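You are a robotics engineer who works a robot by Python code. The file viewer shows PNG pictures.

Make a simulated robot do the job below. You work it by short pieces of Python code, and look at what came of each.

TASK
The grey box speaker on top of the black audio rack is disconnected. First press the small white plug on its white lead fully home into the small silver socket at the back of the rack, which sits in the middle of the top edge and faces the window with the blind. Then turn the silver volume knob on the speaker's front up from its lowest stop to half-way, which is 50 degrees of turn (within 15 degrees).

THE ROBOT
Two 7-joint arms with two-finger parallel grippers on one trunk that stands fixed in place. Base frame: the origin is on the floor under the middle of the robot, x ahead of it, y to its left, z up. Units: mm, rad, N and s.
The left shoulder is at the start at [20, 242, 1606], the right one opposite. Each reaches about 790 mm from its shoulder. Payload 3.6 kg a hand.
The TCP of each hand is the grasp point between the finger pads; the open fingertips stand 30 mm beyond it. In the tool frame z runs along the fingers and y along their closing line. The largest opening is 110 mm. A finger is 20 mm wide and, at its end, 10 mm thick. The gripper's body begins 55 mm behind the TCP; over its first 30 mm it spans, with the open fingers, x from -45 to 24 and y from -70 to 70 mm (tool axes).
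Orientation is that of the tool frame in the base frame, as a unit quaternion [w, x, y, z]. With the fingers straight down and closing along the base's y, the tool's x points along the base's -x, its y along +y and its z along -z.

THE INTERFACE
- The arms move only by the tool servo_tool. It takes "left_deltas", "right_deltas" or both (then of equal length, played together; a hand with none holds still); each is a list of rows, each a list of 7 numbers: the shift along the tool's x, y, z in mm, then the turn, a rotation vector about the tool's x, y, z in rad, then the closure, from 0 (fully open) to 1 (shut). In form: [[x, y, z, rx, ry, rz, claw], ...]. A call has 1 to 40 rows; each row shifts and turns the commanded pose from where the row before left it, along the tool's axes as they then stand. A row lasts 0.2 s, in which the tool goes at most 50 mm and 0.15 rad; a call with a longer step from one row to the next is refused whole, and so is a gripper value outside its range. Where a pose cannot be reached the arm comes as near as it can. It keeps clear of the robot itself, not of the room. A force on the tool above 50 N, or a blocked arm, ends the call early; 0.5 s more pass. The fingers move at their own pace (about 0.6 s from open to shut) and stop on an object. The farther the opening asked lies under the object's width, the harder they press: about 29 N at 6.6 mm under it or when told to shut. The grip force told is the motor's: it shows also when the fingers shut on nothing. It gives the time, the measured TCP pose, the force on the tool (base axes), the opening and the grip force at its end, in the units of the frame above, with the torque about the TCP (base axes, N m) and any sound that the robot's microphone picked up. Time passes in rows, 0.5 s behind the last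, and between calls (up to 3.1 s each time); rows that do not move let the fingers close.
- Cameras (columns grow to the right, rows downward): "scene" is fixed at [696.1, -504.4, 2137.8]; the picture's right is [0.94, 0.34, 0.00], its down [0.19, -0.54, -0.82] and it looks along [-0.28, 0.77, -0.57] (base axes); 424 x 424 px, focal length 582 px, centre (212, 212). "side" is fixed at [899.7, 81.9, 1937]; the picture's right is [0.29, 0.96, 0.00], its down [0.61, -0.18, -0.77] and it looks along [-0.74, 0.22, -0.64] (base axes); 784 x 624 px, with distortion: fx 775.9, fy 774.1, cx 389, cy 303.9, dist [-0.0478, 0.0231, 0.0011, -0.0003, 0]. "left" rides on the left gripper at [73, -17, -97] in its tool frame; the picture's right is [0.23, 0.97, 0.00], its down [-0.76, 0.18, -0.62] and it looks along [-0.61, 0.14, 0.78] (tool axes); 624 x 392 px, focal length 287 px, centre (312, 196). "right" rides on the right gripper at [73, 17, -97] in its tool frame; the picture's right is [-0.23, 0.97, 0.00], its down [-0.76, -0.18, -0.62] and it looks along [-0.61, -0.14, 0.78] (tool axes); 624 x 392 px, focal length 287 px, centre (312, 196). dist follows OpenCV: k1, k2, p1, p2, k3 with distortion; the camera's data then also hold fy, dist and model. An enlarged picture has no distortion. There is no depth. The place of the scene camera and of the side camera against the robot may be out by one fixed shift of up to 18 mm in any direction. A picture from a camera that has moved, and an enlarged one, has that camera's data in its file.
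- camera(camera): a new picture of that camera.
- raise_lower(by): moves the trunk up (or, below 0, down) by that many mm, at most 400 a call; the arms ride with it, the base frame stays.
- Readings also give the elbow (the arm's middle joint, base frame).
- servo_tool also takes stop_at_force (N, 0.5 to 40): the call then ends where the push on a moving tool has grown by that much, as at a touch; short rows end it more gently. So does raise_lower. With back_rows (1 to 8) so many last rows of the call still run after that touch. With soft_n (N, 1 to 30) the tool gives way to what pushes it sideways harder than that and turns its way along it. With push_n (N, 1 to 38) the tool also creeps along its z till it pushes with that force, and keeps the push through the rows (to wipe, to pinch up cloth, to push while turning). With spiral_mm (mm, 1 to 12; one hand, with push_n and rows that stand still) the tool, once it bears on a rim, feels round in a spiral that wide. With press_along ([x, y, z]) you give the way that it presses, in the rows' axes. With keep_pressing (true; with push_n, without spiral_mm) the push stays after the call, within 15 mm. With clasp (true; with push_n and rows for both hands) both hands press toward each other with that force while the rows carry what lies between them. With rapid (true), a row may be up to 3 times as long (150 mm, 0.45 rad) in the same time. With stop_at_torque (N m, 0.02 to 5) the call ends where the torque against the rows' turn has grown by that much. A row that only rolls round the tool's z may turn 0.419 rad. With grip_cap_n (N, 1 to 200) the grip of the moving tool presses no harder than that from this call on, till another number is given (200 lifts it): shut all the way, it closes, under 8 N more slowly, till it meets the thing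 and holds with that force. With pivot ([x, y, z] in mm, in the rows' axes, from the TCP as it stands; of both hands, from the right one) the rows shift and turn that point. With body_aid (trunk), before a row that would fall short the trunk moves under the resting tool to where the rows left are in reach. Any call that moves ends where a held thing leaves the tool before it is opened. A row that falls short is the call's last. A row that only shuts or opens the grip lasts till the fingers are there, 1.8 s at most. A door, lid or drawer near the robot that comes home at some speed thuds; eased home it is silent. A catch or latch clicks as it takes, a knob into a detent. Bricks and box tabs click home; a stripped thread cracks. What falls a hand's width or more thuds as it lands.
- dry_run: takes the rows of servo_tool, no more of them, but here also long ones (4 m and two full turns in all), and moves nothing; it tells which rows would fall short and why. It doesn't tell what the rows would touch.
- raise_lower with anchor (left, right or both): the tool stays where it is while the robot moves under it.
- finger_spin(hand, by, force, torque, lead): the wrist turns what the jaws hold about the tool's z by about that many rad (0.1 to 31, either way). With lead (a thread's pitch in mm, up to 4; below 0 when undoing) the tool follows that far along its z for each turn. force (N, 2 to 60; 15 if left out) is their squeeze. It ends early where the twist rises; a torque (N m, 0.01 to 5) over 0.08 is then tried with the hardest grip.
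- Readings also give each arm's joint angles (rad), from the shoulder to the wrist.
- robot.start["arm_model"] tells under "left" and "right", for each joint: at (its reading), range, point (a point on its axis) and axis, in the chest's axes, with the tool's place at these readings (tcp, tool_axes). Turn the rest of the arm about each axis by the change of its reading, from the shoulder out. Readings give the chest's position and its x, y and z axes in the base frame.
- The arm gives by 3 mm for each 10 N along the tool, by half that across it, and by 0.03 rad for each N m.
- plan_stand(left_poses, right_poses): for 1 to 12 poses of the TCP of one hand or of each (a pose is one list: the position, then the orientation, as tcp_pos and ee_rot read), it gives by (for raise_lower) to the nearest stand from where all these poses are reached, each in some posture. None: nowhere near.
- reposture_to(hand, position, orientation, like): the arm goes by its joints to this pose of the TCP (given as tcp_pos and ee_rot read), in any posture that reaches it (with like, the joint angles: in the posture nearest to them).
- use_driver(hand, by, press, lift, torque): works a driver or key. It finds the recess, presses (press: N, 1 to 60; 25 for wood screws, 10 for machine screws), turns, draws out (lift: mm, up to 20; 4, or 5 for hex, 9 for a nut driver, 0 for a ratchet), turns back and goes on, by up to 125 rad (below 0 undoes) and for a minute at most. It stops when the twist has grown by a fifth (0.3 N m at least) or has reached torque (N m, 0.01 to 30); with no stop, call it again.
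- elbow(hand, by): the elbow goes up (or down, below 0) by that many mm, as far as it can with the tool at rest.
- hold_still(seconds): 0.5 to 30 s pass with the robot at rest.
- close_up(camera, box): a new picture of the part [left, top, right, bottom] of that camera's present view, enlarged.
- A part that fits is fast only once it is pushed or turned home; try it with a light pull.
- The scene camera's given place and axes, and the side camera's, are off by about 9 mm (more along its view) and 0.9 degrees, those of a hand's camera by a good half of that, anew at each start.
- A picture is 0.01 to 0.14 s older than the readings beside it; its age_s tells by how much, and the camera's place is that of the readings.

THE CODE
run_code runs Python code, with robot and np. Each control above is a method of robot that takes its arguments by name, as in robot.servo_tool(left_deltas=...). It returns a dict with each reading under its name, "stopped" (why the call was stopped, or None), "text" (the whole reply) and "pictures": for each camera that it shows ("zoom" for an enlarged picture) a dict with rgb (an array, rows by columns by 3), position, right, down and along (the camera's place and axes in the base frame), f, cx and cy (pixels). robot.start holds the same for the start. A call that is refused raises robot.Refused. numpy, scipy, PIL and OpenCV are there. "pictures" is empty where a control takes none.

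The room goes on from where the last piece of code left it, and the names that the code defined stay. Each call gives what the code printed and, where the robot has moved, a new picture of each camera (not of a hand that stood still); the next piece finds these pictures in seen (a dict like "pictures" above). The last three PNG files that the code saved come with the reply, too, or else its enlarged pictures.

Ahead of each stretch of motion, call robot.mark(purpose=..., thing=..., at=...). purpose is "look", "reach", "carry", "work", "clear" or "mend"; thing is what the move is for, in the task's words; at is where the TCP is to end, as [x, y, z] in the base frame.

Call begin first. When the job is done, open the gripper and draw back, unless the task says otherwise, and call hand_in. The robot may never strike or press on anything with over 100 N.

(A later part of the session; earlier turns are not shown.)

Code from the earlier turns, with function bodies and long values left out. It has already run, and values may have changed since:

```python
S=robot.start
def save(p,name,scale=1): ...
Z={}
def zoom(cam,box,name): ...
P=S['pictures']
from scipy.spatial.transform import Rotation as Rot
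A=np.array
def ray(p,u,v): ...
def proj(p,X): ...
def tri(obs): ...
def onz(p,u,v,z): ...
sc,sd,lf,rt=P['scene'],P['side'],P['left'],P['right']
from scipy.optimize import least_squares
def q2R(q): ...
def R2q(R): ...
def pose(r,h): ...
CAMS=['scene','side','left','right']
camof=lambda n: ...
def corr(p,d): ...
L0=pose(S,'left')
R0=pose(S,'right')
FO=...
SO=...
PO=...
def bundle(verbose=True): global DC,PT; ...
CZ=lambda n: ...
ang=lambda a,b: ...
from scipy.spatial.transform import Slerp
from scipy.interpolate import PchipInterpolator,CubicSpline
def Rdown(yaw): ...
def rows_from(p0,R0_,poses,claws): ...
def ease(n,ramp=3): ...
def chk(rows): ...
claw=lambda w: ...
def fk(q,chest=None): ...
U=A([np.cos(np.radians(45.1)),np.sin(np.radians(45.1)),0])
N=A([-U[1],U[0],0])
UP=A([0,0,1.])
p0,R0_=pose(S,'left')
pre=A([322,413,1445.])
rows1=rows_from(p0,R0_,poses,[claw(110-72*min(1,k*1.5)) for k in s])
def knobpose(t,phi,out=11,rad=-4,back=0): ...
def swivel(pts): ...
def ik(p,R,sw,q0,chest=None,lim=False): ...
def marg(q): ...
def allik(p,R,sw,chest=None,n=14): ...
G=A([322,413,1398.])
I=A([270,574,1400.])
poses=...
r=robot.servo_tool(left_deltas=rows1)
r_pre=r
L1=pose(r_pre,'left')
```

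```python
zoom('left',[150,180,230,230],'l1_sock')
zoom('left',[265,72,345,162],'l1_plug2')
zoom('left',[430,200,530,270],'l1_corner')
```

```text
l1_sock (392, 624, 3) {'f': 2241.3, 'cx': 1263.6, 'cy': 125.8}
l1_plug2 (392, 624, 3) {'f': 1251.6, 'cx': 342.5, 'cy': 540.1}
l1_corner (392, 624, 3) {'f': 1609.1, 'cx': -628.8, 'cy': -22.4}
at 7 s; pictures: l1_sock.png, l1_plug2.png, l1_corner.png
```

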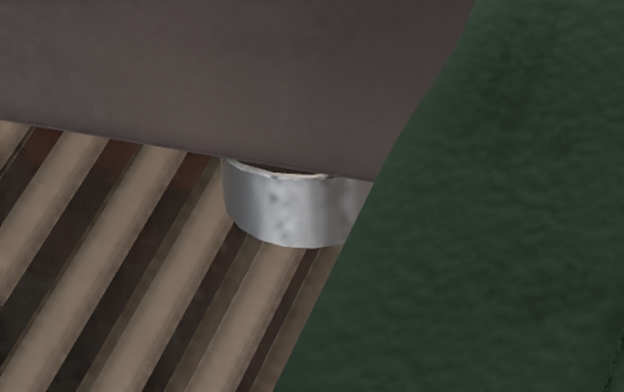

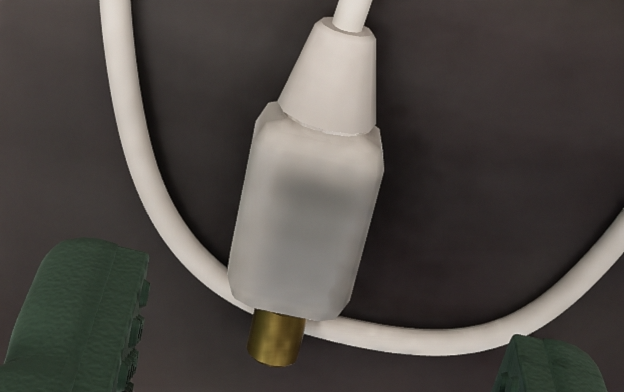

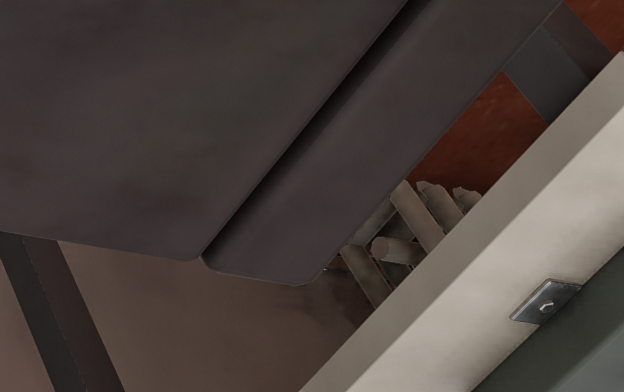

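```python
def camR(p):
    R=np.column_stack([p['right'],p['down'],p['along']]);u_,_,vt=np.linalg.svd(R);return u_@vt
RC=Rot.from_matrix([L0[1].T@camR(lf),L1[1].T@camR(Z['l_1'])]).mean().as_matrix();TC=A([73,-17,-97.])
def best(r,pic):
    t,R=pose(r,'left');R2=camR(pic)@RC.T;t2=A(pic['position'])-R2@TC
    return (t+t2)/2,Rot.from_matrix([R,R2]).mean().as_matrix()
LPs={0:best(S,lf),1:best(r_pre,Z['l_1'])}
def lidx(n):
    h=n.split('_')
    if h[0]=='l': return int(h[1]) if h[1].isdigit() else 0
    return int(h[0][1:])
FO2=[(n,u,v,0 if hp is L0 else 'R',s_,y) for n,u,v,hp,s_,y in FO]
SO2=[(n,u,v,0 if hp is L0 else 'R',-1,k) for n,u,v,hp,k in SO]
FO2+=[('l1_plug',171,196,1,1,-19.5),('l1_plug',447,257,1,1,19.5),('l1_plug',410,357,1,-1,19.5),
('s1_plug',265,318,1,1,19.5),('s1_plug',303,267,1,-1,19.5),('s1_plug',448,381,1,1,-19.5),
('c1_plug',154,254,1,1,19.5),('c1_plug',283,217,1,1,-19.5),('c1_plug',258,181,1,-1,-19.5)]
SO2+=[('s1_plug',510,46,1,1,-1),('s1_plug',615,78,1,1,-2),('c1_plug',77,29,1,1,2),('c1_plug',148,11,1,1,1)]
PO['plug tail']=[('l_plug2',180,288),('s_plug2',268,515),('c_plug2',271,295),('l1_plug2',348,27)]
PO['pin tip']=[('l_plug2',429,105),('s_plug2',477,190),('c_plug2',146,118),('l1_plug2',272,352)]
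PO['rackBL']=[('s_corner2',294,174),('l1_corner',200,259)]
# points on the back top edge
EO=[('s_corner2',400,205),('s_corner2',784,323),('s1_plug',0,129),('s1_plug',722,357),('s_spk',784,268),('c_plug',0,139),('c_plug',424,22),('l_sock',201,0),('l_sock',386,392),('l1_sock',0,120),('l1_sock',372,181),('l1_corner',0,231)]
def bundle2(verbose=False):
    global DC,PT,LPf,EDGE,CZ,GEO
    names=list(PO);ks=list(LPs);nl=len(ks);o=36+6*nl
    x0=np.concatenate([np.concatenate([DC[c]*A([1,1,1,1e3,1e3,1e3]) for c in CAMS]),np.zeros(3),[9.7,30,22.7,25,46,-63],[158,1362,45],np.zeros(6*nl)]+[PT[k] if k in PT else tri([(Z[n],u,v) for n,u,v in PO[k]])[0] for k in names])
    def unpack(x):
        D={c:x[6*i:6*i+6]*A([1,1,1,.001,.001,.001]) for i,c in enumerate(CAMS)}
        H={k:(LPs[k][0]+x[36+6*i:39+6*i],Rot.from_rotvec(x[39+6*i:42+6*i]*.001).as_matrix()@LPs[k][1]) for i,k in enumerate(ks)};H['R']=R0
        def C(n,hp=None):
            p=Z[n]
            if n[0]=='l':
                t,R=H[lidx(n)] if hp is None else hp;p=dict(p);p['position']=t+R@TC;p['right'],p['down'],p['along']=(R@RC).T
            return corr(p,D[camof(n)])
        return D,H,C
    def res(x,show=False):
        D,H,C0=unpack(x);sh=x[24:27];fw,fz,sx,y1,y2,sz=x[27:33];cache={};out=[]
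        def C(n):
            if n not in cache: cache[n]=C0(n)
            return cache[n]
        def add(n,u,v,X,sig,tag):
            p=C(n);dep=(X-p['position'])@p['along'];e=(proj(p,X)-[u,v])*dep/p['f'];out.extend(e/sig)
            if show and np.abs(e).max()>.55: print(tag,n,e.round(1),end=' | ')
        for n,u,v,h,s_,y in FO2: add(n,u,v,H[h][0]+H[h][1]@A([s_*fw,y,fz]),0.3 if n[0] in'lr' else .5 if h!='R' else .9,'F')
        for n,u,v,h,s_,k in SO2: add(n,u,v,H[h][0]+H[h][1]@A([s_*sx,np.sign(k)*(y1 if abs(k)==1 else y2),sz]),0.3 if h!='R' else .9,'S')
        for i,k in enumerate(names):
            for n,u,v in PO[k]: add(n,u,v,x[o+3*i:o+3+3*i],0.7 if k.startswith('rack') else .35,k)
        a=np.radians(x[35]);uu=A([np.cos(a),np.sin(a),0]);E=N*x[33]+U*590+UP*x[34]
        for n,u,v in EO:
            oo,d=ray(C(n),u,v);c=np.cross(d,uu);e=(E-oo)@c/np.linalg.norm(c);out.append(e/.5)
            if show and abs(e)>.5: print('E',n,round(e,1),end=' | ')
        for i,c in enumerate(CAMS):
            d=x[6*i:6*i+6]
            if i<2: out.extend((d[:3]-camR(P[c]).T@sh)/A([5,5,9]));out.extend(d[3:]/10)
            else: out.extend(d[:3]/A([3,3,5]));out.extend(d[3:]/6)
        for i in range(nl): out.extend(x[36+6*i:39+6*i]/.6);out.extend(x[39+6*i:42+6*i]/1.5)
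        out.extend(sh/8);out.extend([(fw-9.7)/1,(fz-30)/.3])
        return A(out)
    s=least_squares(res,x0,loss='soft_l1',f_scale=2,max_nfev=25);x=s.x
    res(x,True);print('\ncost',s.cost,x[24:36])
    DC,LPf,CZ=unpack(x);PT={k:x[o+3*i:o+3+3*i] for i,k in enumerate(names)};EDGE=x[33:36];GEO=x[27:33]
    for i,c in enumerate(CAMS): print(c,x[6*i:6*i+6])
    for k in ks: print(k,LPf[k][0],LPf[k][0]-LPs[k][0])
bundle2()
for k in ('pin tip','plug tail','rackBL','rackFL','knob face','n1'):print(k,PT[k])
BO={'l_plug2':[(204,198),(216,176),(270,133),(326,93),(346,90),(362,103),(405,166),(409,187),(394,217),(340,257),(289,292),(270,293)],
's_plug2':[(361,189),(389,189),(495,225),(514,239),(519,262),(510,338),(460,415),(414,489),(400,499),(372,499),(240,410),(248,348),(300,268),(346,200)],
'c_plug2':[(132,137),(200,114),(217,115),(255,165),(281,205),(186,283),(198,288),(128,198),(127,150)],
'l1_plug2':[(270,102),(256,123),(240,205),(228,277),(233,298),(246,307),(308,320),(335,319),(349,302),(367,235),(383,170),(380,128)]}
NO={'l_plug2':[(380,104),(412,80),(430,90),(444,115),(445,131),(402,162)],'s_plug2':[(427,197),(445,168),(465,161),(492,169),(513,195),(513,214)],
'c_plug2':[(125,124),(133,106),(150,98),(162,101),(174,118)],'l1_plug2':[(253,315),(248,352),(260,364),(280,367),(295,361),(304,325)]}
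def sdbox(Pp,h,r): 
    q=np.abs(Pp)-(h-r);return np.linalg.norm(np.maximum(q,0),axis=-1)+np.minimum(q.max(-1),0)-r
def sdcyl(Pp,x0,x1,r):
    q=np.stack([np.hypot(Pp[...,1],Pp[...,2])-r,np.abs(Pp[...,0]-(x0+x1)/2)-abs(x1-x0)/2],-1);return np.linalg.norm(np.maximum(q,0),axis=-1)+np.minimum(q.max(-1),0)
def rays(O,C=None):
    rr=[ray((C or CZ)(n),u,v) for n in O for u,v in O[n]];return A([a for a,b in rr]),A([b for a,b in rr])
def samp(od,c,R,w=30):
    o,d=od;t=((c-o)*d).sum(1)[:,None]+np.linspace(-w,w,1201)[None];return (o[:,None]+t[...,None]*d[:,None]-c)@R
rb,rn=rays(BO),rays(NO)
def f(x):
    c=x[:3];R=Rot.from_euler('ZYX',x[3:6],degrees=True).as_matrix();tl=R.T@(PT['plug tail']-c)
    return np.r_[sdbox(samp(rb,c,R),x[6:9],x[9]).min(1),sdcyl(samp(rn,c,R),0,x[10],x[11]).min(1),2*tl[1:]]
s=least_squares(f,[321,414,1371,134.5,0,0,14,8,8,3,22,4],diff_step=None,x_scale=1);PL=s.x;print(PL,np.abs(s.fun).max(),s.fun.std())
```

```text
F s_lf [ 0.9 -0.8] | F s_rf [-1.2  0.4] | F l1_plug [1.  0.1] | F l1_plug [-0.7  0.5] | F s1_plug [0.6 0.2] | F s1_plug [-0.8 -0.6] | F c1_plug [ 1.2 -0.7] | F c1_plug [-0.7  0.3] | S c_rf [ 0.1 -0.7] | S c_rf [ 0.3 -0.8] | rackFLo c_corner [0.5 0.7] | rackFLo s_corner [-0.2 -0.7] | E s_spk 0.6 | E l_sock 0.5 | 
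cost 51.036137401233866 [   1.111    9.419    2.282    9.577   29.968   22.545   25.118   45.846  -63.116  153.585 1361.699   45.134]
scene [  3.207 -11.062  23.893  14.977   1.875   4.652]
side [  8.683  -0.304 -10.265 -11.313   3.059  -6.146]
left [ 2.463 -0.367  6.512  7.955  3.799 -8.677]
right [-4.351 -5.537 -3.06  -3.979 12.796 -1.396]
0 [ 312.766  475.907 1620.213] [ 0.02  -0.338 -0.912]
1 [ 320.873  410.869 1444.14 ] [ 0.207 -0.474  0.18 ]
pin tip [ 305.157  429.425 1370.134]
plug tail [ 339.328  395.078 1368.901]
rackBL [ 138.519  360.754 1357.711]
rackFL [ 449.761   51.994 1359.78 ]
knob face [ 555.976  394.983 1388.2  ]
n1 [ 547.042  408.498 1402.383]
[ 321.225  413.286 1369.343  134.736   -0.848    1.187   13.752    8.852    7.757    3.927   23.196    3.8  ] 0.5525711984637631 0.20385886958679744
at 7 s; pictures: none, as the robot has not moved
```

```python
def line(pa,Ra,pb,Rb,n,ca,cb=None,ramp=2.5):
    s=ease(n,ramp);sl=Slerp([0,1],Rot.from_matrix([Ra,Rb]));cb=ca if cb is None else cb
    return rows_from(pa,Ra,[(pa+(pb-pa)*k,sl(min(k,1)).as_matrix()) for k in s],[ca+(cb-ca)*min(k,1) for k in s])
G=A([322.0,412.2,1396.8])
rows=line(*LPf[1],G,Rdown(-45.3),7,claw(38),claw(30));chk(rows)
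r=robot.servo_tool(left_deltas=rows);print(r['text'][:330]);r_g=r
Z['l_2']=r['pictures']['left'];LPs[2]=best(r,Z['l_2']);print(LPs[2][0])
zoom('left',[230,90,390,200],'l2_plug')
zoom('side',[470,270,560,360],'s2_plug')
zoom('scene',[165,230,220,280],'c2_plug')
```

```text
7 rows, max step 9.6 0.001
clock: 8.8
left_tcp_pos: [321.3, 414.9, 1395.9]
left_ee_rot: [-0.001, 0.922, -0.387, 0.001]
left_force: [-0.1, 0.4, 0.0]
left_ft_torque: [0.0, -0.02, 0.03]
left_width: 29.8
left_finger_force: 0.1
left_joint angles: [2.262, -0.161, 2.36, 2.11, 0.897, 0.874, -2.492]
left_elbow: [275.6, 212.0, 1790.8]
right_tcp_pos: [348.3, 4.3, 15
Traceback (most recent call last):
  File "code21", line 8, in <module>
    Z['l_2']=r['pictures']['left'];LPs[2]=best(r,Z['l_2']);print(LPs[2][0])
             ~~~~~~~~~~~~~^^^^^^^^
KeyError: 'left'
at 9 s; pictures: scene, left, side
```

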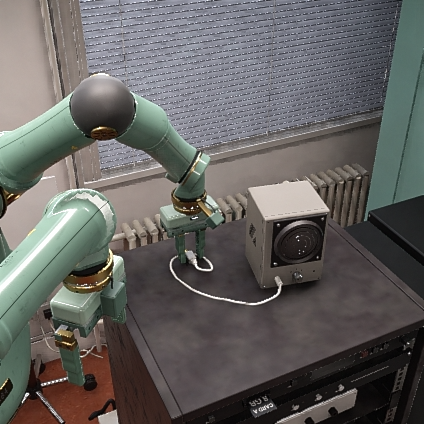

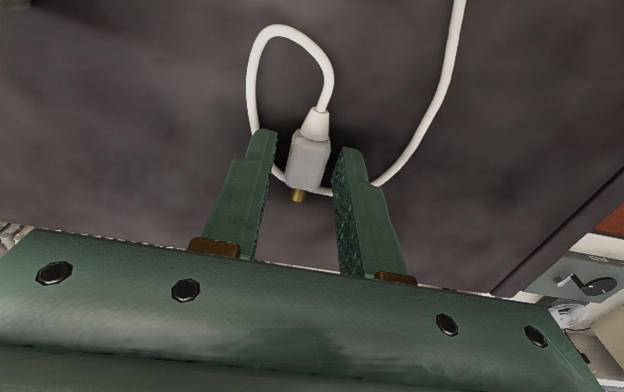

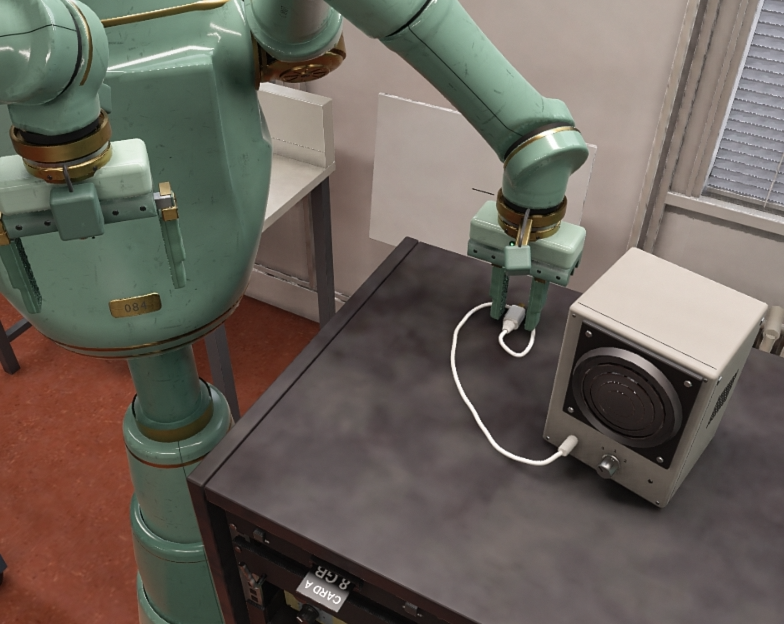

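```python
Z['l_2']=seen['left'];LPs[2]=best(r_g,Z['l_2']);print(LPs[2][0],fk(r_g['left_joint angles'],r_g['chest position'])[0])
zoom('left',[230,100,390,210],'l2_plug')
zoom('side',[470,270,560,360],'s2_plug')
zoom('scene',[165,230,220,280],'c2_plug')
```

```text
[ 321.181  414.8   1396.089] [ 321.585  414.738 1398.483]
l2_plug (392, 624, 3) {'f': 1024.0, 'cx': 319.1, 'cy': 342.1}
s2_plug (630, 784, 3) {'f': 5404.5, 'cx': -487.4, 'cy': 237.3}
c2_plug (424, 424, 3) {'f': 4490.3, 'cx': 362.3, 'cy': -119.5}
at 9 s; pictures: l2_plug.png, s2_plug.png, c2_plug.png
```

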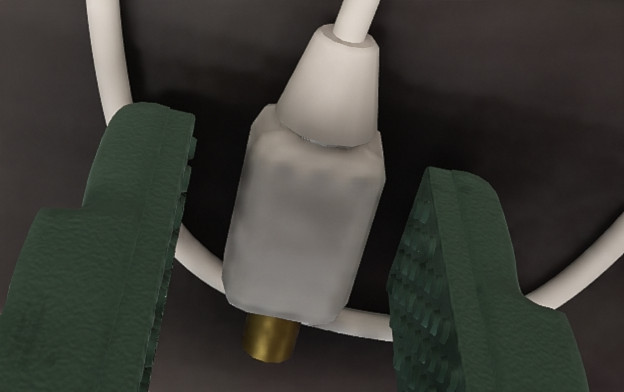

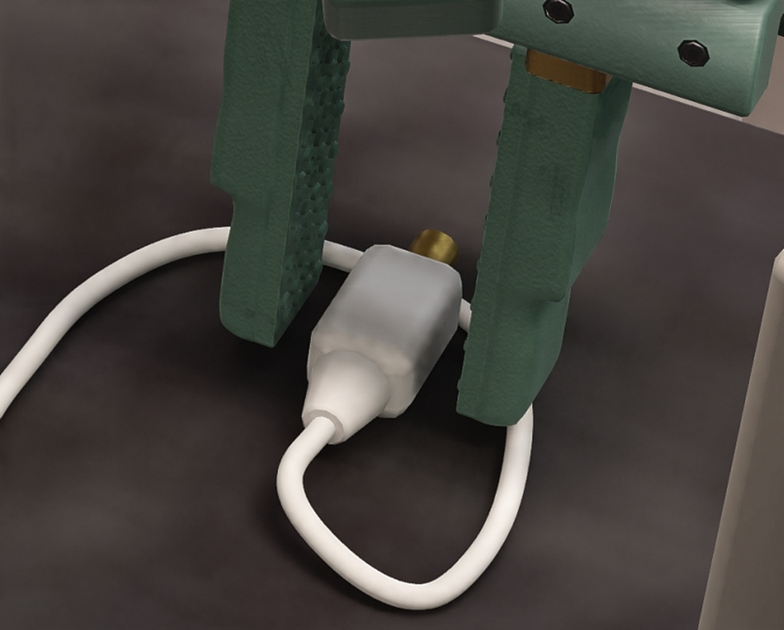

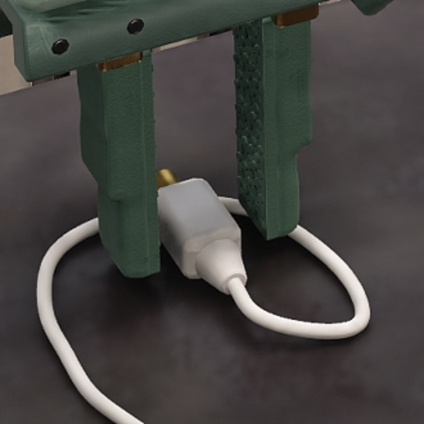

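```python
FO2=[(n,u,v,h,s_,(np.sign(y)*18.7 if h==1 else y)) for n,u,v,h,s_,y in FO2]
w=14.7
FO2+=[('l2_plug',194,114,2,1,-w),('l2_plug',428,166,2,1,w),('l2_plug',388,278,2,-1,w),('s2_plug',273,347,2,1,w),('s2_plug',457,411,2,1,-w),('c2_plug',267,239,2,1,-w),('c2_plug',160,272,2,1,w)]
SO2+=[('s2_plug',558,10,2,1,-1),('s2_plug',693,54,2,1,-2),('c2_plug',60,46,2,1,2),('c2_plug',135,26,2,1,1)]
PO['plug tail'].append(('l2_plug',348,37));PO['pin tip'].append(('l2_plug',268.5,345))
bundle2()
BO['l2_plug']=[(268,104),(251,129),(236,205),(222,278),(227,300),(241,311),(302,323),(331,323),(346,306),(366,242),(385,178),(381,132)]
NO['l2_plug']=[(247,318),(244,346),(255,359),(274,362),(292,355),(298,326)]
rb,rn=rays(BO),rays(NO)
s=least_squares(f,PL);PL=s.x;print(PL,s.fun.std())
t,R=LPf[2];print('plug in tool',R.T@(PL[:3]-t),R.T@Rot.from_euler('ZYX',PL[3:6],degrees=True).as_matrix()[:,0])
```

```text
F s_lf [-0.6 -0.3] | F s_lf [ 0.9 -0.8] | F s_rf [-1.4  0.3] | F l1_plug [1.9 0.2] | F l1_plug [-1.  -0.4] | F l1_plug [-1.2  0.3] | F s1_plug [1.2 0.3] | F s1_plug [0.7 0.6] | F s1_plug [-1.7 -0.9] | F c1_plug [ 2.1 -1. ] | F c1_plug [-0.9  0.3] | F c1_plug [-1.2  0.5] | F l2_plug [1.3 0.2] | F l2_plug [-0.6 -0.3] | F l2_plug [-0.6  0.2] | F s2_plug [0.9 0.3] | F s2_plug [-1.2 -0.4] | F c2_plug [-1.1  0.5] | F c2_plug [ 1.  -0.6] | S c_rf [ 0.  -0.6] | S c_rf [ 0.2 -0.7] | pin tip c_plug2 [ 0.7 -0.1] | rackFLo c_corner [0.5 0.7] | rackFLo s_corner [-0.2 -0.7] | E s_spk 0.6 | E l_sock 0.5 | 
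cost 100.8662252235659 [   1.291    9.139    2.871    9.547   29.969   22.568   25.143   45.859  -63.176  154.134 1361.233   45.158]
scene [  3.79  -11.574  23.686  14.519   1.23    4.568]
side [  8.011  -0.859 -10.28  -12.098   4.156  -6.329]
left [ 2.03  -0.343  6.797  8.258  5.623 -8.386]
right [-4.387 -5.455 -3.043 -3.458 12.998 -1.357]
0 [ 312.527  476.115 1620.129] [-0.219 -0.13  -0.996]
1 [ 320.738  411.066 1444.008] [ 0.072 -0.278  0.048]
2 [ 321.565  413.855 1396.32 ] [ 0.384 -0.946  0.231]
[ 320.923  413.8   1368.802  134.783   -0.739    1.066   13.696    8.83     7.789    3.859   23.176    3.786] 0.22220356356782536
plug in tool [-0.44   0.552 27.516] [-1.     0.005 -0.014]
at 9 s; pictures: none, as the robot has not moved
```

```python
hw={0:55.9,'R':55.9,1:20.2,2:15.8}
FO2=[(n,u,v,h,s_,np.sign(y)*hw[h]) for n,u,v,h,s_,y in FO2]
bundle2()
rb,rn=rays(BO),rays(NO)
s=least_squares(f,PL);PL=s.x;print(PL,s.fun.std())
t,R=LPf[2];print('plug in tool',R.T@(PL[:3]-t))
a=np.radians(EDGE[2]);U2=A([np.cos(a),np.sin(a),0]);N2=A([-U2[1],U2[0],0])
KO={'l_sock':[(288,166),(303,156),(320,147),(329,164),(338,183),(346,204),(328,215),(312,223)],
'c_plug':[(212,74),(217,65),(226,59.5),(237,59),(245,65)],
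'l1_sock':[(221,172),(224,205),(237,226),(262,241),(300,248),(340,245)]}
rk=rays(KO)
def g(x):
    c=U*x[0]+N*x[1]+UP*x[2];return sdcyl(samp(rk,c,np.column_stack([N2,-U2,UP])),-14,0,x[3]).min(1)
s=least_squares(g,[597,166,1351,9]);SK=s.x;print(SK,s.fun.round(2),U*SK[0]+N*SK[1]+UP*SK[2])
```

```text
F r_f2 [-0.3 -0.6] | S c_rf [ 0.1 -0.7] | S c_rf [ 0.3 -0.8] | rackFLo c_corner [0.3 0.7] | rackFLo s_corner [-0.1 -0.7] | E s_spk 0.6 | 
cost 35.67464963861315 [   2.992    9.509    2.622    9.669   29.98    23.312   25.138   45.874  -63.74   154.89  1361.294   45.038]
scene [  5.747 -11.515  22.178  14.907  -0.021   6.064]
side [  9.001   0.881 -11.681  -9.6     2.95   -5.888]
left [ 2.365 -0.15   4.425  7.146  5.138 -7.481]
right [-3.907 -5.326 -5.436 -4.331  9.887 -1.61 ]
0 [ 312.713  476.315 1620.33 ] [-0.033  0.07  -0.795]
1 [ 320.529  411.739 1443.873] [-0.137  0.395 -0.087]
2 [ 321.537  414.296 1396.463] [ 0.356 -0.504  0.373]
[ 320.902  413.917 1369.2    134.751   -0.66     1.166   13.983    8.925    7.839    4.151   23.376    3.801] 0.17605431171379243
plug in tool [-0.205  0.765 27.262]
[ 595.778  167.387 1351.205    8.874] [-0.05  0.06 -0.04  0.03  0.06  0.07  0.08 -0.36 -0.22  0.23  0.23  0.01 -0.2   0.19  0.15 -0.01 -0.09 -0.22 -0.23] [ 301.976  540.168 1351.205]
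at 9 s; pictures: none, as the robot has not moved
```

```python
W=lambda u,n,z:U*u+N*n+UP*z
def brief(r): print({k:r[k] for k in r if k.startswith('left') or k in('stopped','clock')});print([l for l in r['text'].split('\n') if not l.startswith(('left','right','trunk','chest','clock'))])
r=robot.servo_tool(left_deltas=[[0.5,0.6,0,0,0,0,1],[0,0,0,0,0,0,1]]);brief(r)
if 13<r['left_width']<20:
    t,R=LPf[2];t=t+R@A([.5,.6,0]);u0,n0=t@U,t@N
    way=A([[u0,n0,t[2]],[u0,n0+2,t[2]+22],[u0+8,n0+45,1432],[u0+32,n0+112,1428],[u0+58,211,1412],[592,212,1392]])
    cs=PchipInterpolator([0,.12,.38,.66,.85,1],way);ya=PchipInterpolator([0,.07,.2,.85,1],[0,0,.13,.92,1])
    s=ease(31);y0=np.degrees(np.arctan2(R[1,0],R[0,0]))
    poses=[(W(*cs(k)),Rdown(y0+(135.1-y0)*float(ya(k)))) for k in s]
    rows=rows_from(t,Rdown(y0),poses,[1]*len(s));chk(rows)
    robot.mark(purpose='carry',thing='small white plug',at=[float(v) for v in poses[-1][0].round()])
    r=robot.servo_tool(left_deltas=rows);brief(r);r3=r
```

```text
{'stopped': None, 'clock': 9.6, 'left_tcp_pos': [322.0, 414.5, 1397.3], 'left_ee_rot': [-0.001, 0.922, -0.387, 0.001], 'left_force': [1.3, -0.2, 0.1], 'left_ft_torque': [0.03, 0.01, -0.02], 'left_width': 17.0, 'left_finger_force': 29.2, 'left_joint angles': [2.264, -0.161, 2.358, 2.112, 0.895, 0.876, -2.492], 'left_elbow': [275.6, 212.0, 1790.8], "left joints allow a turn about the tool's z of": [0.873, -5.76]}
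[]
31 rows, max step 10.1 0.156
Traceback (most recent call last):
  File "code25", line 13, in <module>
    r=robot.servo_tool(left_deltas=rows);brief(r);r3=r
Refused: row 13 steps farther than a row can; nothing moved
at 10 s; pictures: scene, left, side
```

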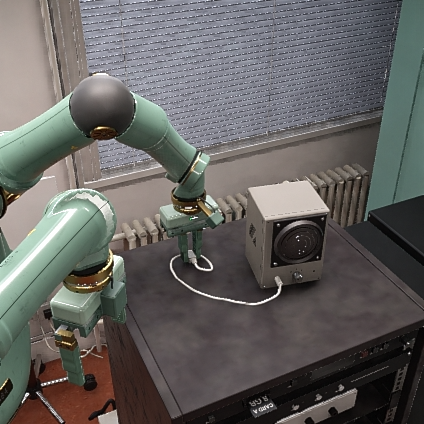

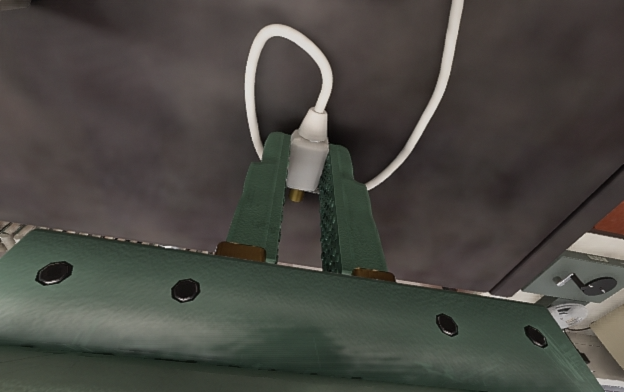

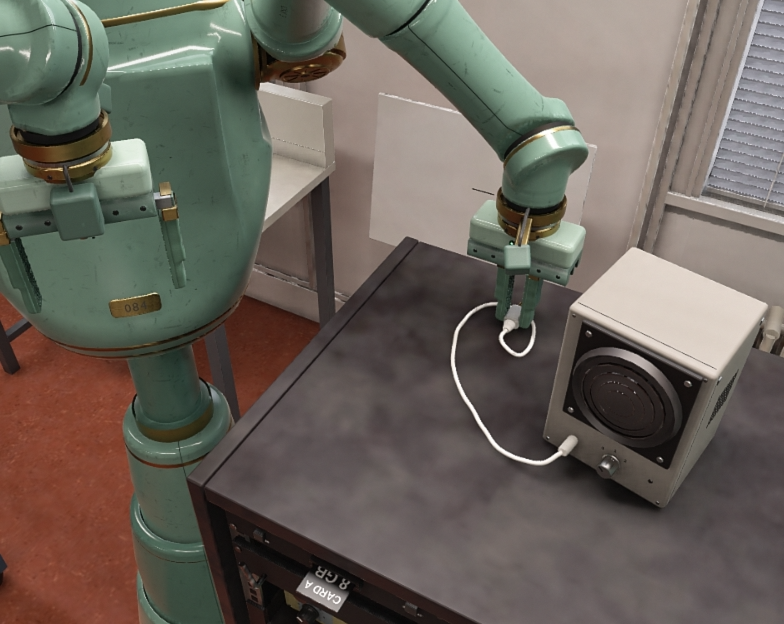

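```python
s=ease(33)
poses=[(W(*cs(k)),Rdown(y0+(135.1-y0)*float(ya(k)))) for k in s]
rows=rows_from(t,Rdown(y0),poses,[1]*len(s));chk(rows)
r=robot.servo_tool(left_deltas=rows);brief(r);r3=r
```

```text
33 rows, max step 9.6 0.145
{'stopped': None, 'clock': 16.7, 'left_tcp_pos': [267.1, 569.7, 1392.8], 'left_ee_rot': [0.0, 0.381, 0.925, 0.0], 'left_force': [1.2, 0.3, 0.1], 'left_ft_torque': [-0.01, -0.02, 0.0], 'left_width': 17.1, 'left_finger_force': 28.3, 'left_joint angles': [1.677, 0.066, 1.73, 1.836, 1.011, 1.656, -0.026], 'left_elbow': [330.2, 290.9, 1637.3], "left joints allow a turn about the tool's z of": [4.887, -3.665]}
[]
at 17 s; pictures: scene, left, side
```

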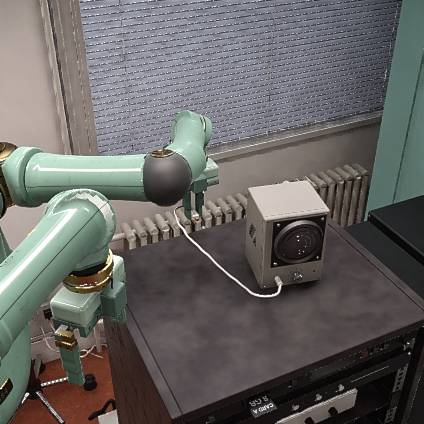

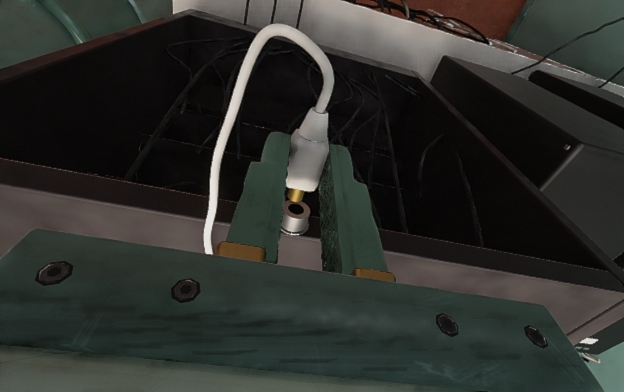

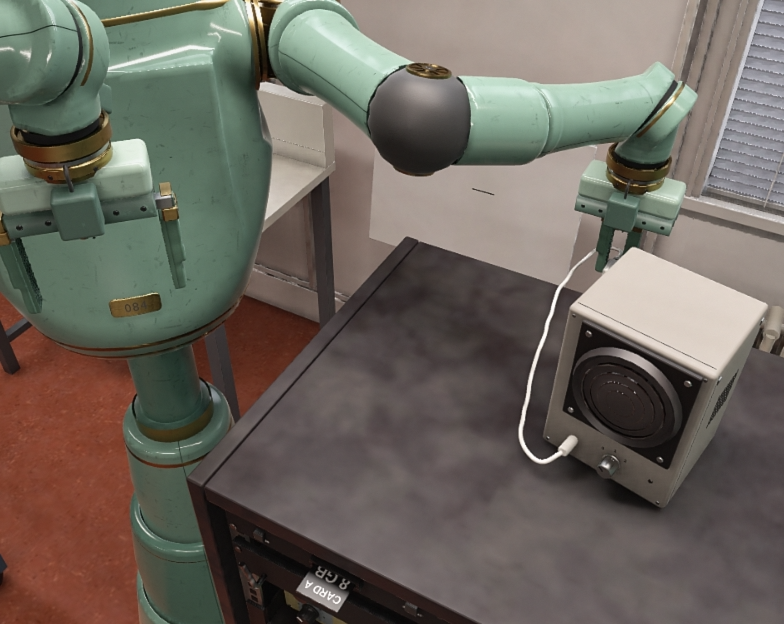

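```python
Z['l_3']=seen['left'];LPs[3]=best(r3,Z['l_3']);print(LPs[3][0])
zoom('left',[262,175,332,241],'l3_sock')
zoom('left',[230,100,390,210],'l3_plug')
zoom('scene',[165,180,225,240],'c3_plug')
```

```text
[ 267.8    569.839 1392.264]
l3_sock (392, 624, 3) {'f': 1706.7, 'cx': 401.1, 'cy': 124.7}
l3_plug (392, 624, 3) {'f': 1024.0, 'cx': 319.1, 'cy': 342.1}
c3_plug (424, 424, 3) {'f': 4116.1, 'cx': 332.1, 'cy': 226.1}
at 17 s; pictures: l3_sock.png, l3_plug.png, c3_plug.png
```

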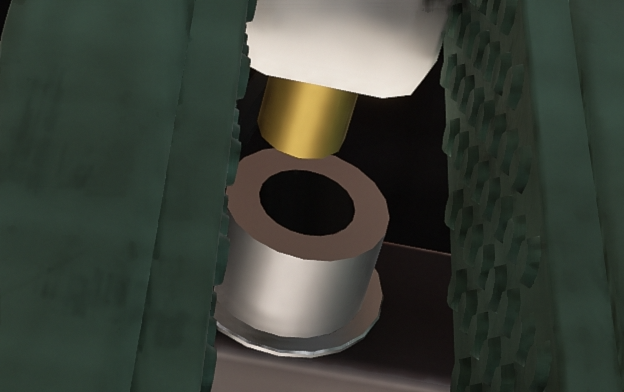

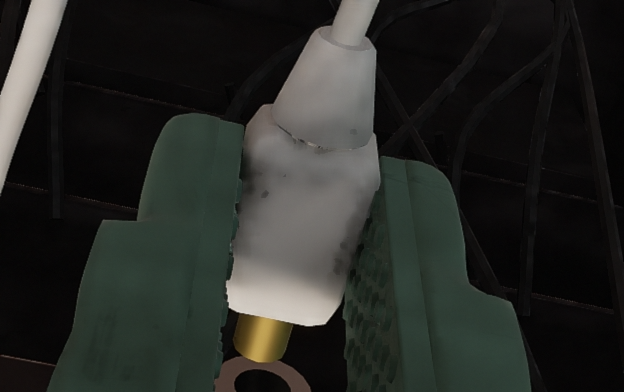

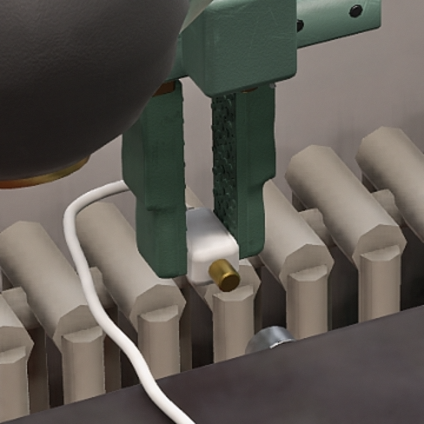

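```python
zoom('side',[565,180,695,290],'s3_plug')
save(Z['l3_sock'],'a.png',2)
```

```text
s3_plug (630, 784, 3) {'f': 4385.3, 'cx': -979.1, 'cy': 708.7}
at 17 s; pictures: s3_plug.png, a.png
```

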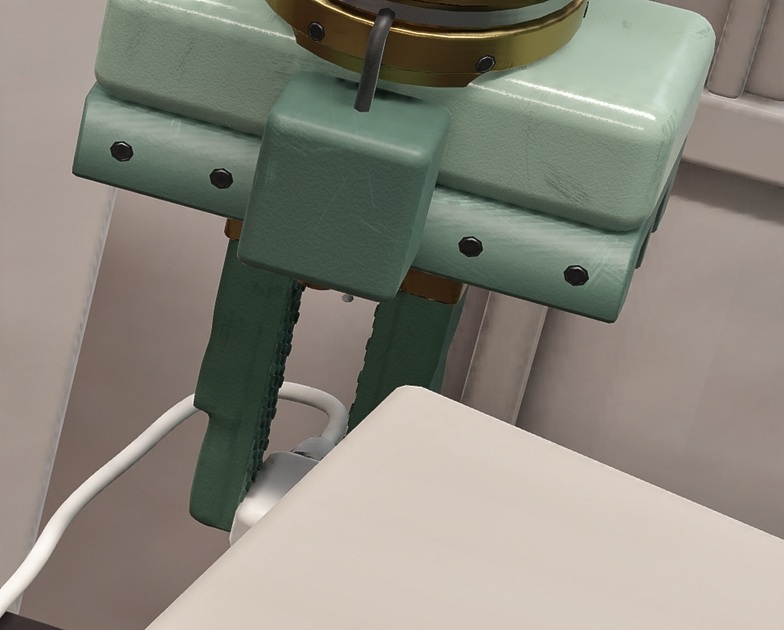

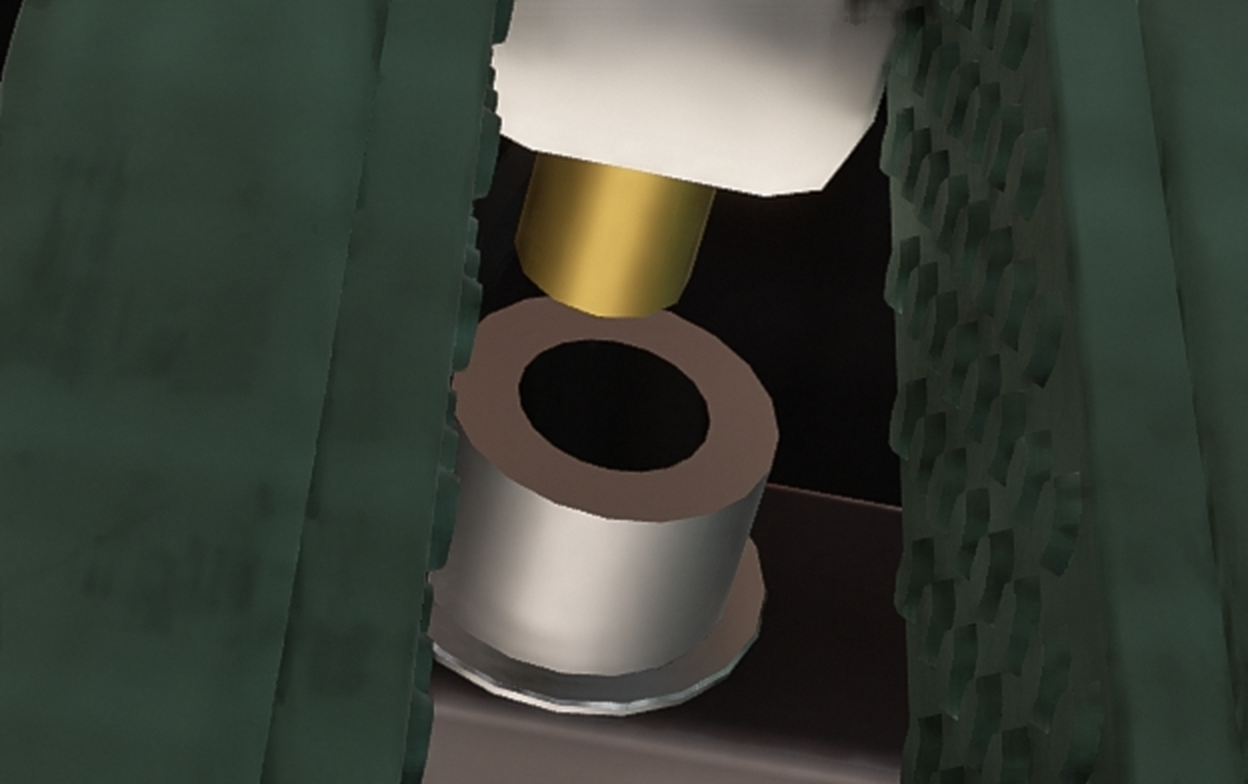

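```python
SO2+=[('s3_plug',121,151,3,-1,-2),('s3_plug',221,178,3,-1,-1),('s3_plug',470,246,3,-1,1),('s3_plug',576,275,3,-1,2),('c3_plug',355,11,3,-1,2)]
FO2+=[('l3_plug',243,124,3,1,-9.5),('l3_plug',383,156,3,1,9.5),('c3_plug',186,275,3,-1,-9.5),('c3_plug',239,259,3,-1,9.5)]
bundle2()
KO['c3_plug']=[(247,349),(253,336),(265,328),(280,326.5),(290,333)]
KO['l3_sock']=[(241,160),(262,150),(340,157),(370,179),(386,202),(389,220),(383,242),(374,272)]
rk=rays(KO)
HO={'l3_sock':[(259.5,195),(270,176),(298,169.5),(332,180),(354.5,207),(345,228),(316,235.5),(280,223)]}
RO={'l3_sock':[(241,160),(262,150),(340,157),(370,179),(386,202),(389,220),(380,243),(360,256),(330,261),(290,256),(255,241),(230,212)]}
def circ(od,c,n):
    o,d=od;X=o+d*(((c-o)@n)/(d@n))[:,None];return np.linalg.norm(X-c,axis=1)
rh,ro=rays(HO),rays(RO)
def g2(x):
    c=W(*x[:3]);return np.r_[g(x),circ(rh,c,N2)-x[4],circ(ro,c,N2)-x[3]]
s=least_squares(g2,[*SK[:4],5]);SK=s.x;print('socket',SK,s.fun.std(),np.abs(s.fun).max())
BO3={'l3_plug':[(263,104),(245,128),(227,307),(240,313),(305,326),(326,324),(341,303),(377,137)],'c3_plug':[(212,213),(236,240),(239,255),(197,285),(188,279)]}
NO3={'l3_sock':[(267,80),(258,121),(262,137),(280,151),(305,159),(327,157),(339,150),(347,132),(356,98)],'c3_plug':[(210,274),(222,289),(231,291),(240,282),(236,271),(226,260)]}
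rb,rn=rays(BO3),rays(NO3);ot,dt=ray(CZ('l3_plug'),345,38)
def f3(x):
    c=x[:3];R=Rot.from_euler('ZYX',[x[3],x[4],0],degrees=True).as_matrix();tl=c-26.0*R[:,0]
    return np.r_[sdbox(samp(rb,c,R),PL[6:9],PL[9]).min(1),sdcyl(samp(rn,c,R),0,PL[10],PL[11]).min(1),2*np.cross(tl-ot,dt)]
t,R=LPf[3]
s=least_squares(f3,[*(t+R@A([0,0,27.3])),-45,0]);x=s.x;Rp=Rot.from_euler('ZYX',[x[3],x[4],0],degrees=True).as_matrix();tip=x[:3]+PL[10]*Rp[:,0]
print(x,s.fun.std(),np.linalg.norm(PT['plug tail']-PL[:3]));TIP=R.T@(tip-t);print('tip in tool',TIP,'axis',R.T@Rp[:,0]);print('tip unz',tip@U,tip@N,tip[2]);print('socket in tool',R.T@(W(*SK[:3])-t),R.T@N2)
```

```text
F r_f2 [-0.3 -0.6] | S c_rf [ 0.2 -0.6] | S c_rf [ 0.4 -0.7] | rackFLo c_corner [0.4 0.8] | rackFLo s_corner [-0.1 -0.7] | E s_spk 0.6 | E c_plug -0.5 | 
cost 37.38439692378152 [   2.794    9.196    2.854    9.671   29.981   23.332   25.163   45.916  -63.801  154.869 1361.133   45.01 ]
scene [  5.338 -11.964  21.993  14.461   0.521   6.324]
side [  8.477   0.86  -11.895  -9.759   3.743  -5.526]
left [ 2.341 -0.128  4.439  7.276  5.216 -7.358]
right [-3.839 -5.364 -5.435 -4.567  9.496 -1.591]
0 [ 312.899  476.435 1620.278] [ 0.153  0.19  -0.847]
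1 [ 320.712  411.839 1443.783] [ 0.046  0.495 -0.177]
2 [ 321.725  414.395 1396.355] [ 0.544 -0.405  0.266]
3 [ 267.328  569.541 1392.387] [-0.472 -0.298  0.123]
socket [ 596.199  167.904 1350.344    8.861    5.058] 0.18224354257531938 0.4622124723227117
[ 267.682  569.004 1365.433  -45.25    -0.35 ] 0.17765455483228948 25.8408683861791
tip in tool [-24.008  -0.334  26.808] axis [-1.    -0.01  -0.006]
tip unz 591.8542813839757 188.6584163231778 1365.5752332140053
socket in tool [-44.781   3.951  42.031] [1.    0.005 0.   ]
at 17 s; pictures: none, as the robot has not moved
```

```python
tgt=W(SK[0],SK[1]+4,SK[2])-R@TIP
robot.mark(purpose='carry',thing='small white plug',at=[float(v) for v in tgt.round()])
rows=line(t,R,tgt,R,5,1);chk(rows)
r=robot.servo_tool(left_deltas=rows);brief(r);r4=r
Z['l_4']=robot.camera(camera='left')['pictures']['left'];LPs[4]=best(r4,Z['l_4']);print(tgt,LPs[4][0])
zoom('left',[262,160,342,230],'l4_sock');save(Z['l4_sock'],'l4_sock.png',2)
zoom('scene',[175,190,225,240],'c4_plug');save(Z['c4_plug'],'c4_plug.png',2)
zoom('side',[565,190,695,300],'s4_plug')
```

```text
5 rows, max step 7.9 0.0
{'stopped': None, 'clock': 18.8, 'left_tcp_pos': [282.3, 560.6, 1377.4], 'left_ee_rot': [0.0, 0.381, 0.925, 0.0], 'left_force': [-0.1, -0.5, -0.5], 'left_ft_torque': [0.02, 0.0, -0.02], 'left_width': 16.9, 'left_finger_force': 29.7, 'left_joint angles': [1.632, 0.031, 1.749, 1.82, 1.058, 1.653, 0.019], 'left_elbow': [331.2, 280.9, 1621.2], "left joints allow a turn about the tool's z of": [4.887, -3.491]}
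[]
[ 282.263  560.792 1377.156] [ 282.883  560.514 1377.245]
l4_sock (392, 624, 3) {'f': 1609.1, 'cx': 368.0, 'cy': 201.6}
c4_plug (424, 424, 3) {'f': 4939.3, 'cx': 313.8, 'cy': 186.6}
s4_plug (630, 784, 3) {'f': 4388.6, 'cx': -980.1, 'cy': 651.9}
at 19 s; pictures: scene, left, side, l4_sock.png, c4_plug.png, s4_plug.png
```

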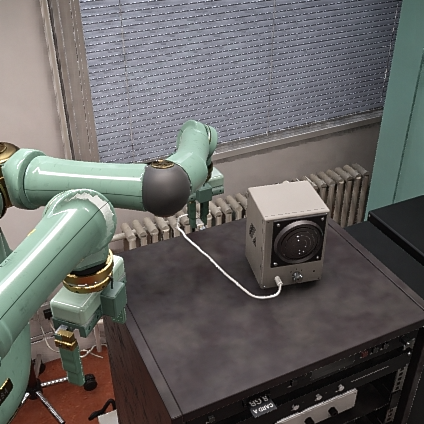

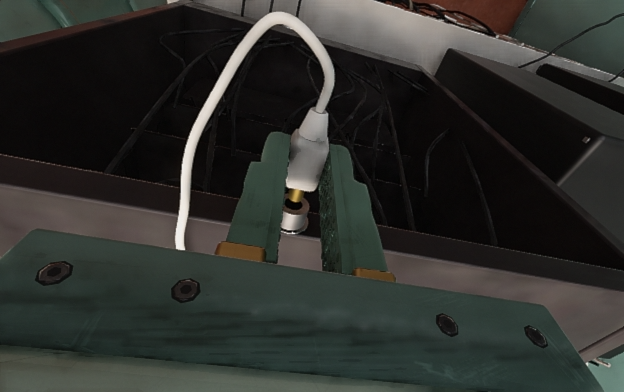

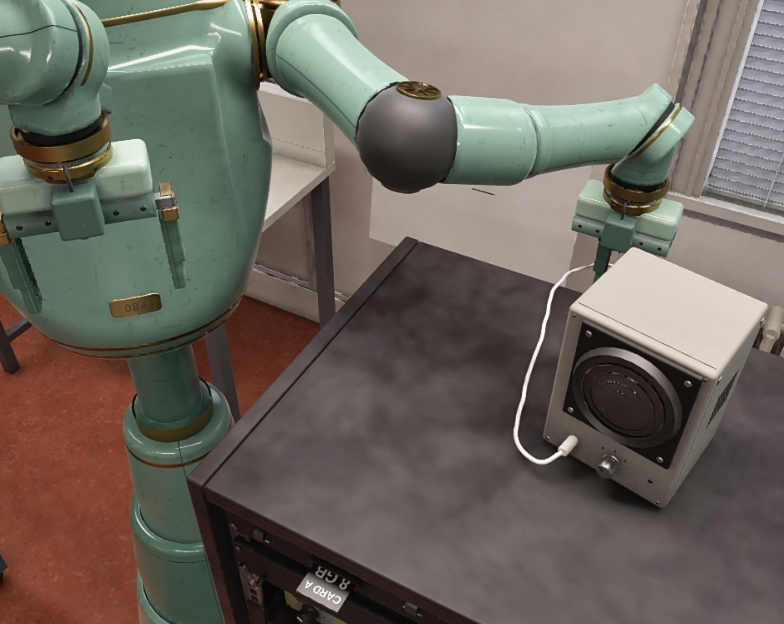

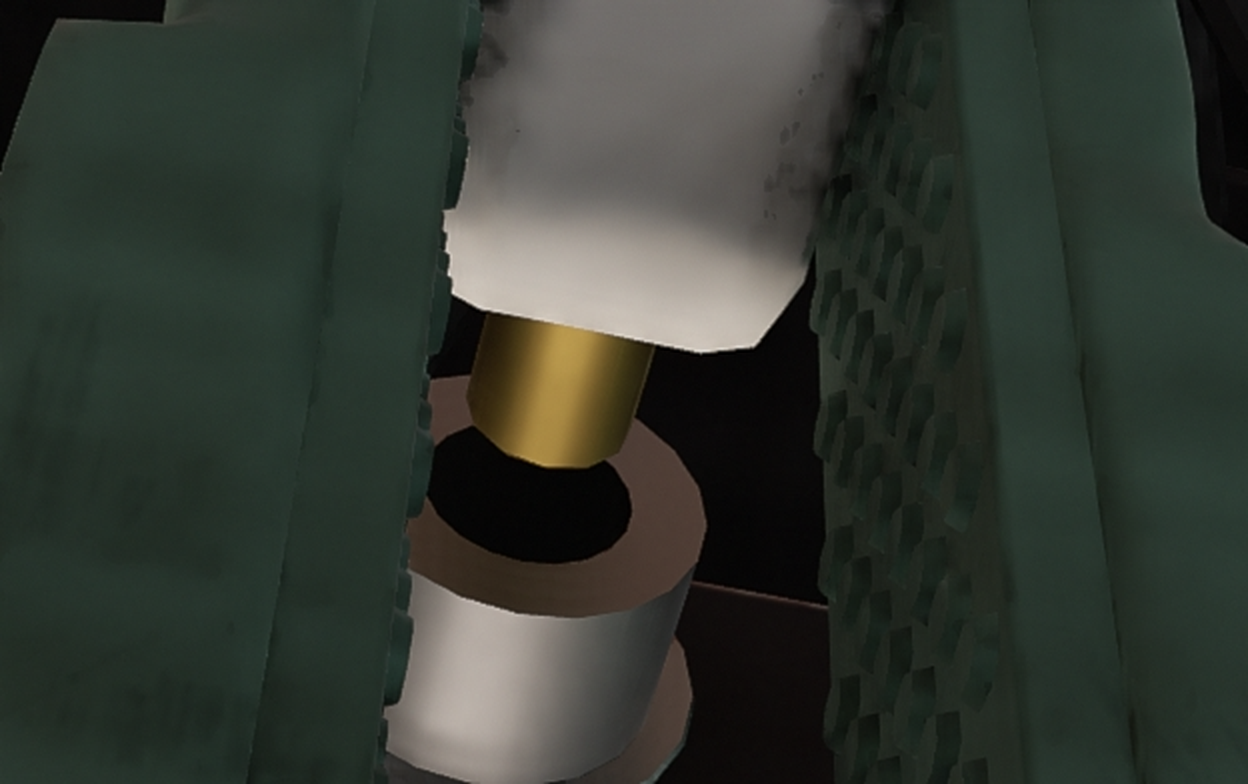

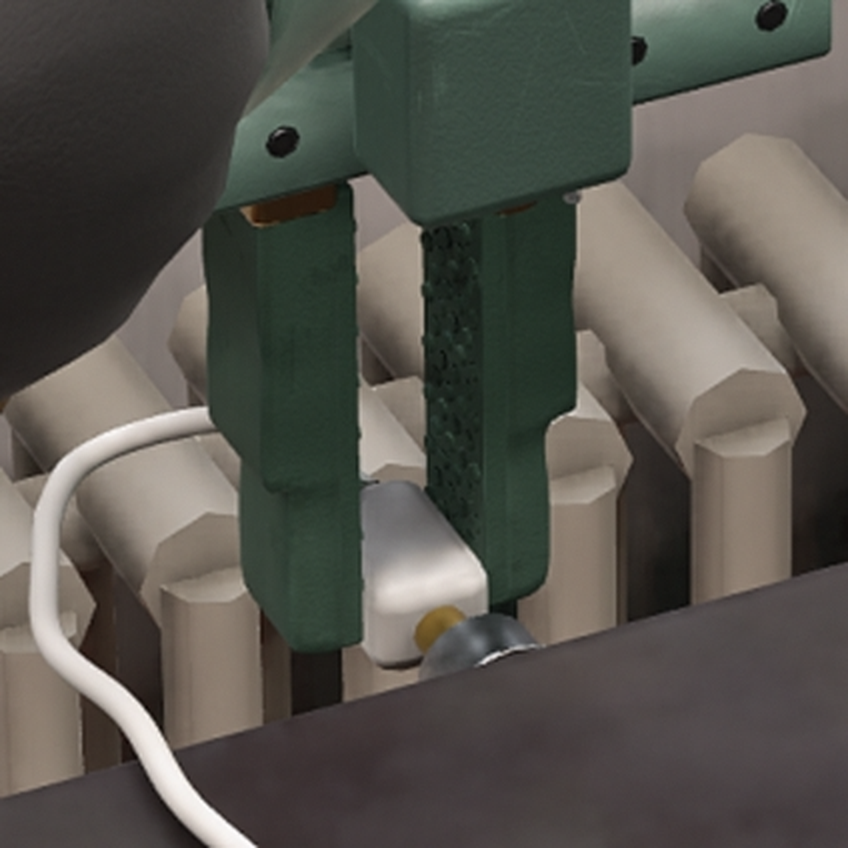

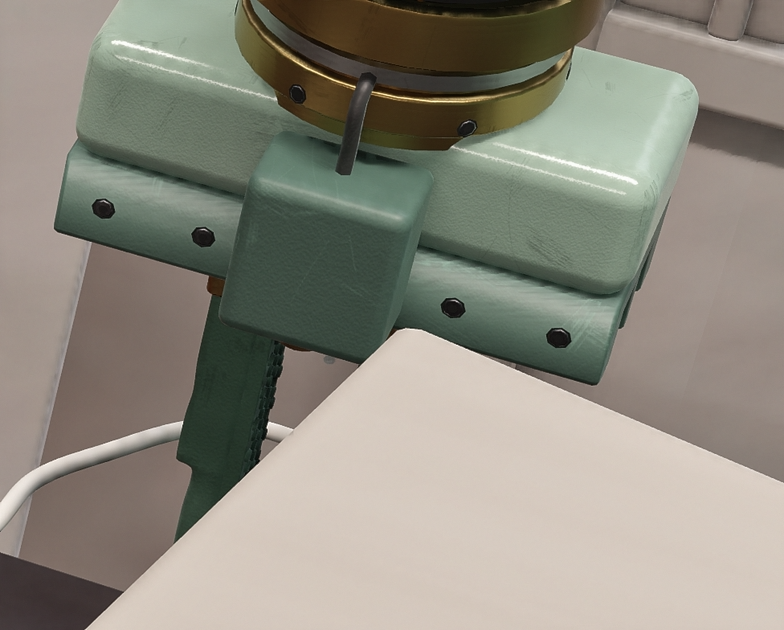

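```python
SO2+=[('s4_plug',103,208,4,-1,-2),('s4_plug',203,237,4,-1,-1),('s4_plug',453,308,4,-1,1),('s4_plug',559,338,4,-1,2),('c4_plug',386,8,4,-1,2),('c4_plug',141.5,70.5,4,-1,-2)]
FO2+=[('c4_plug',181,321,4,-1,-9.5)]
bundle2()
RO['l4_sock']=[(u/2,v/2) for u,v in [(636,418),(671,447),(698,485),(707,525),(698,563),(672,592),(630,611),(577,618),(517,612),(460,596),(412,572)]]
HO['l4_sock']=[(u/2,v/2) for u,v in [(470,426),(444,440),(428,490),(446,522),(490,551),(555,563),(608,549),(632,510),(622,478),(605,460)]]
rk,rh,ro=rays(KO),rays(HO),rays(RO)
s=least_squares(g2,SK);SK=s.x;print('socket',SK,s.fun.std(),s.fun[-11:].round(2))
t,R=LPf[4];print('socket - tip in tool',R.T@(W(*SK[:3])-t)-TIP)
```

```text
F r_f2 [-0.3 -0.6] | S c_rf [ 0.2 -0.6] | S c_rf [ 0.4 -0.6] | S c4_plug [-18.4   4.7] | rackFLo c_corner [0.3 0.8] | rackFLo s_corner [-0.1 -0.7] | E s_spk 0.7 | E c_plug -0.6 | 
cost 188.26706599692073 [   2.697    8.968    3.104    9.67    29.981   23.366   25.162   45.811  -63.851  155.048 1361.273   45.053]
scene [  5.301 -12.234  21.988  14.368   0.477   5.639]
side [  8.006   0.585 -11.828  -9.978   4.414  -6.161]
left [ 2.27  -0.172  4.427  6.968  5.711 -7.535]
right [-3.962 -5.426 -5.45  -5.012 10.208 -1.374]
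0 [ 312.698  476.373 1620.428] [-0.048  0.128 -0.697]
1 [ 320.569  411.961 1443.827] [-0.097  0.617 -0.133]
2 [ 321.583  414.546 1396.379] [ 0.401 -0.255  0.29 ]
3 [ 267.223  569.635 1392.543] [-0.578 -0.204  0.279]
4 [ 283.427  560.133 1376.934] [ 0.544 -0.381 -0.311]
socket [ 596.129  167.543 1350.727    9.023    5.181] 0.5095222546126584 [-0.95 -0.7  -0.34  0.01  0.42  0.71  0.83  0.82  0.72  0.7   0.64]
socket - tip in tool [-3.075 -0.39  -0.608]
at 19 s; pictures: none, as the robot has not moved
```

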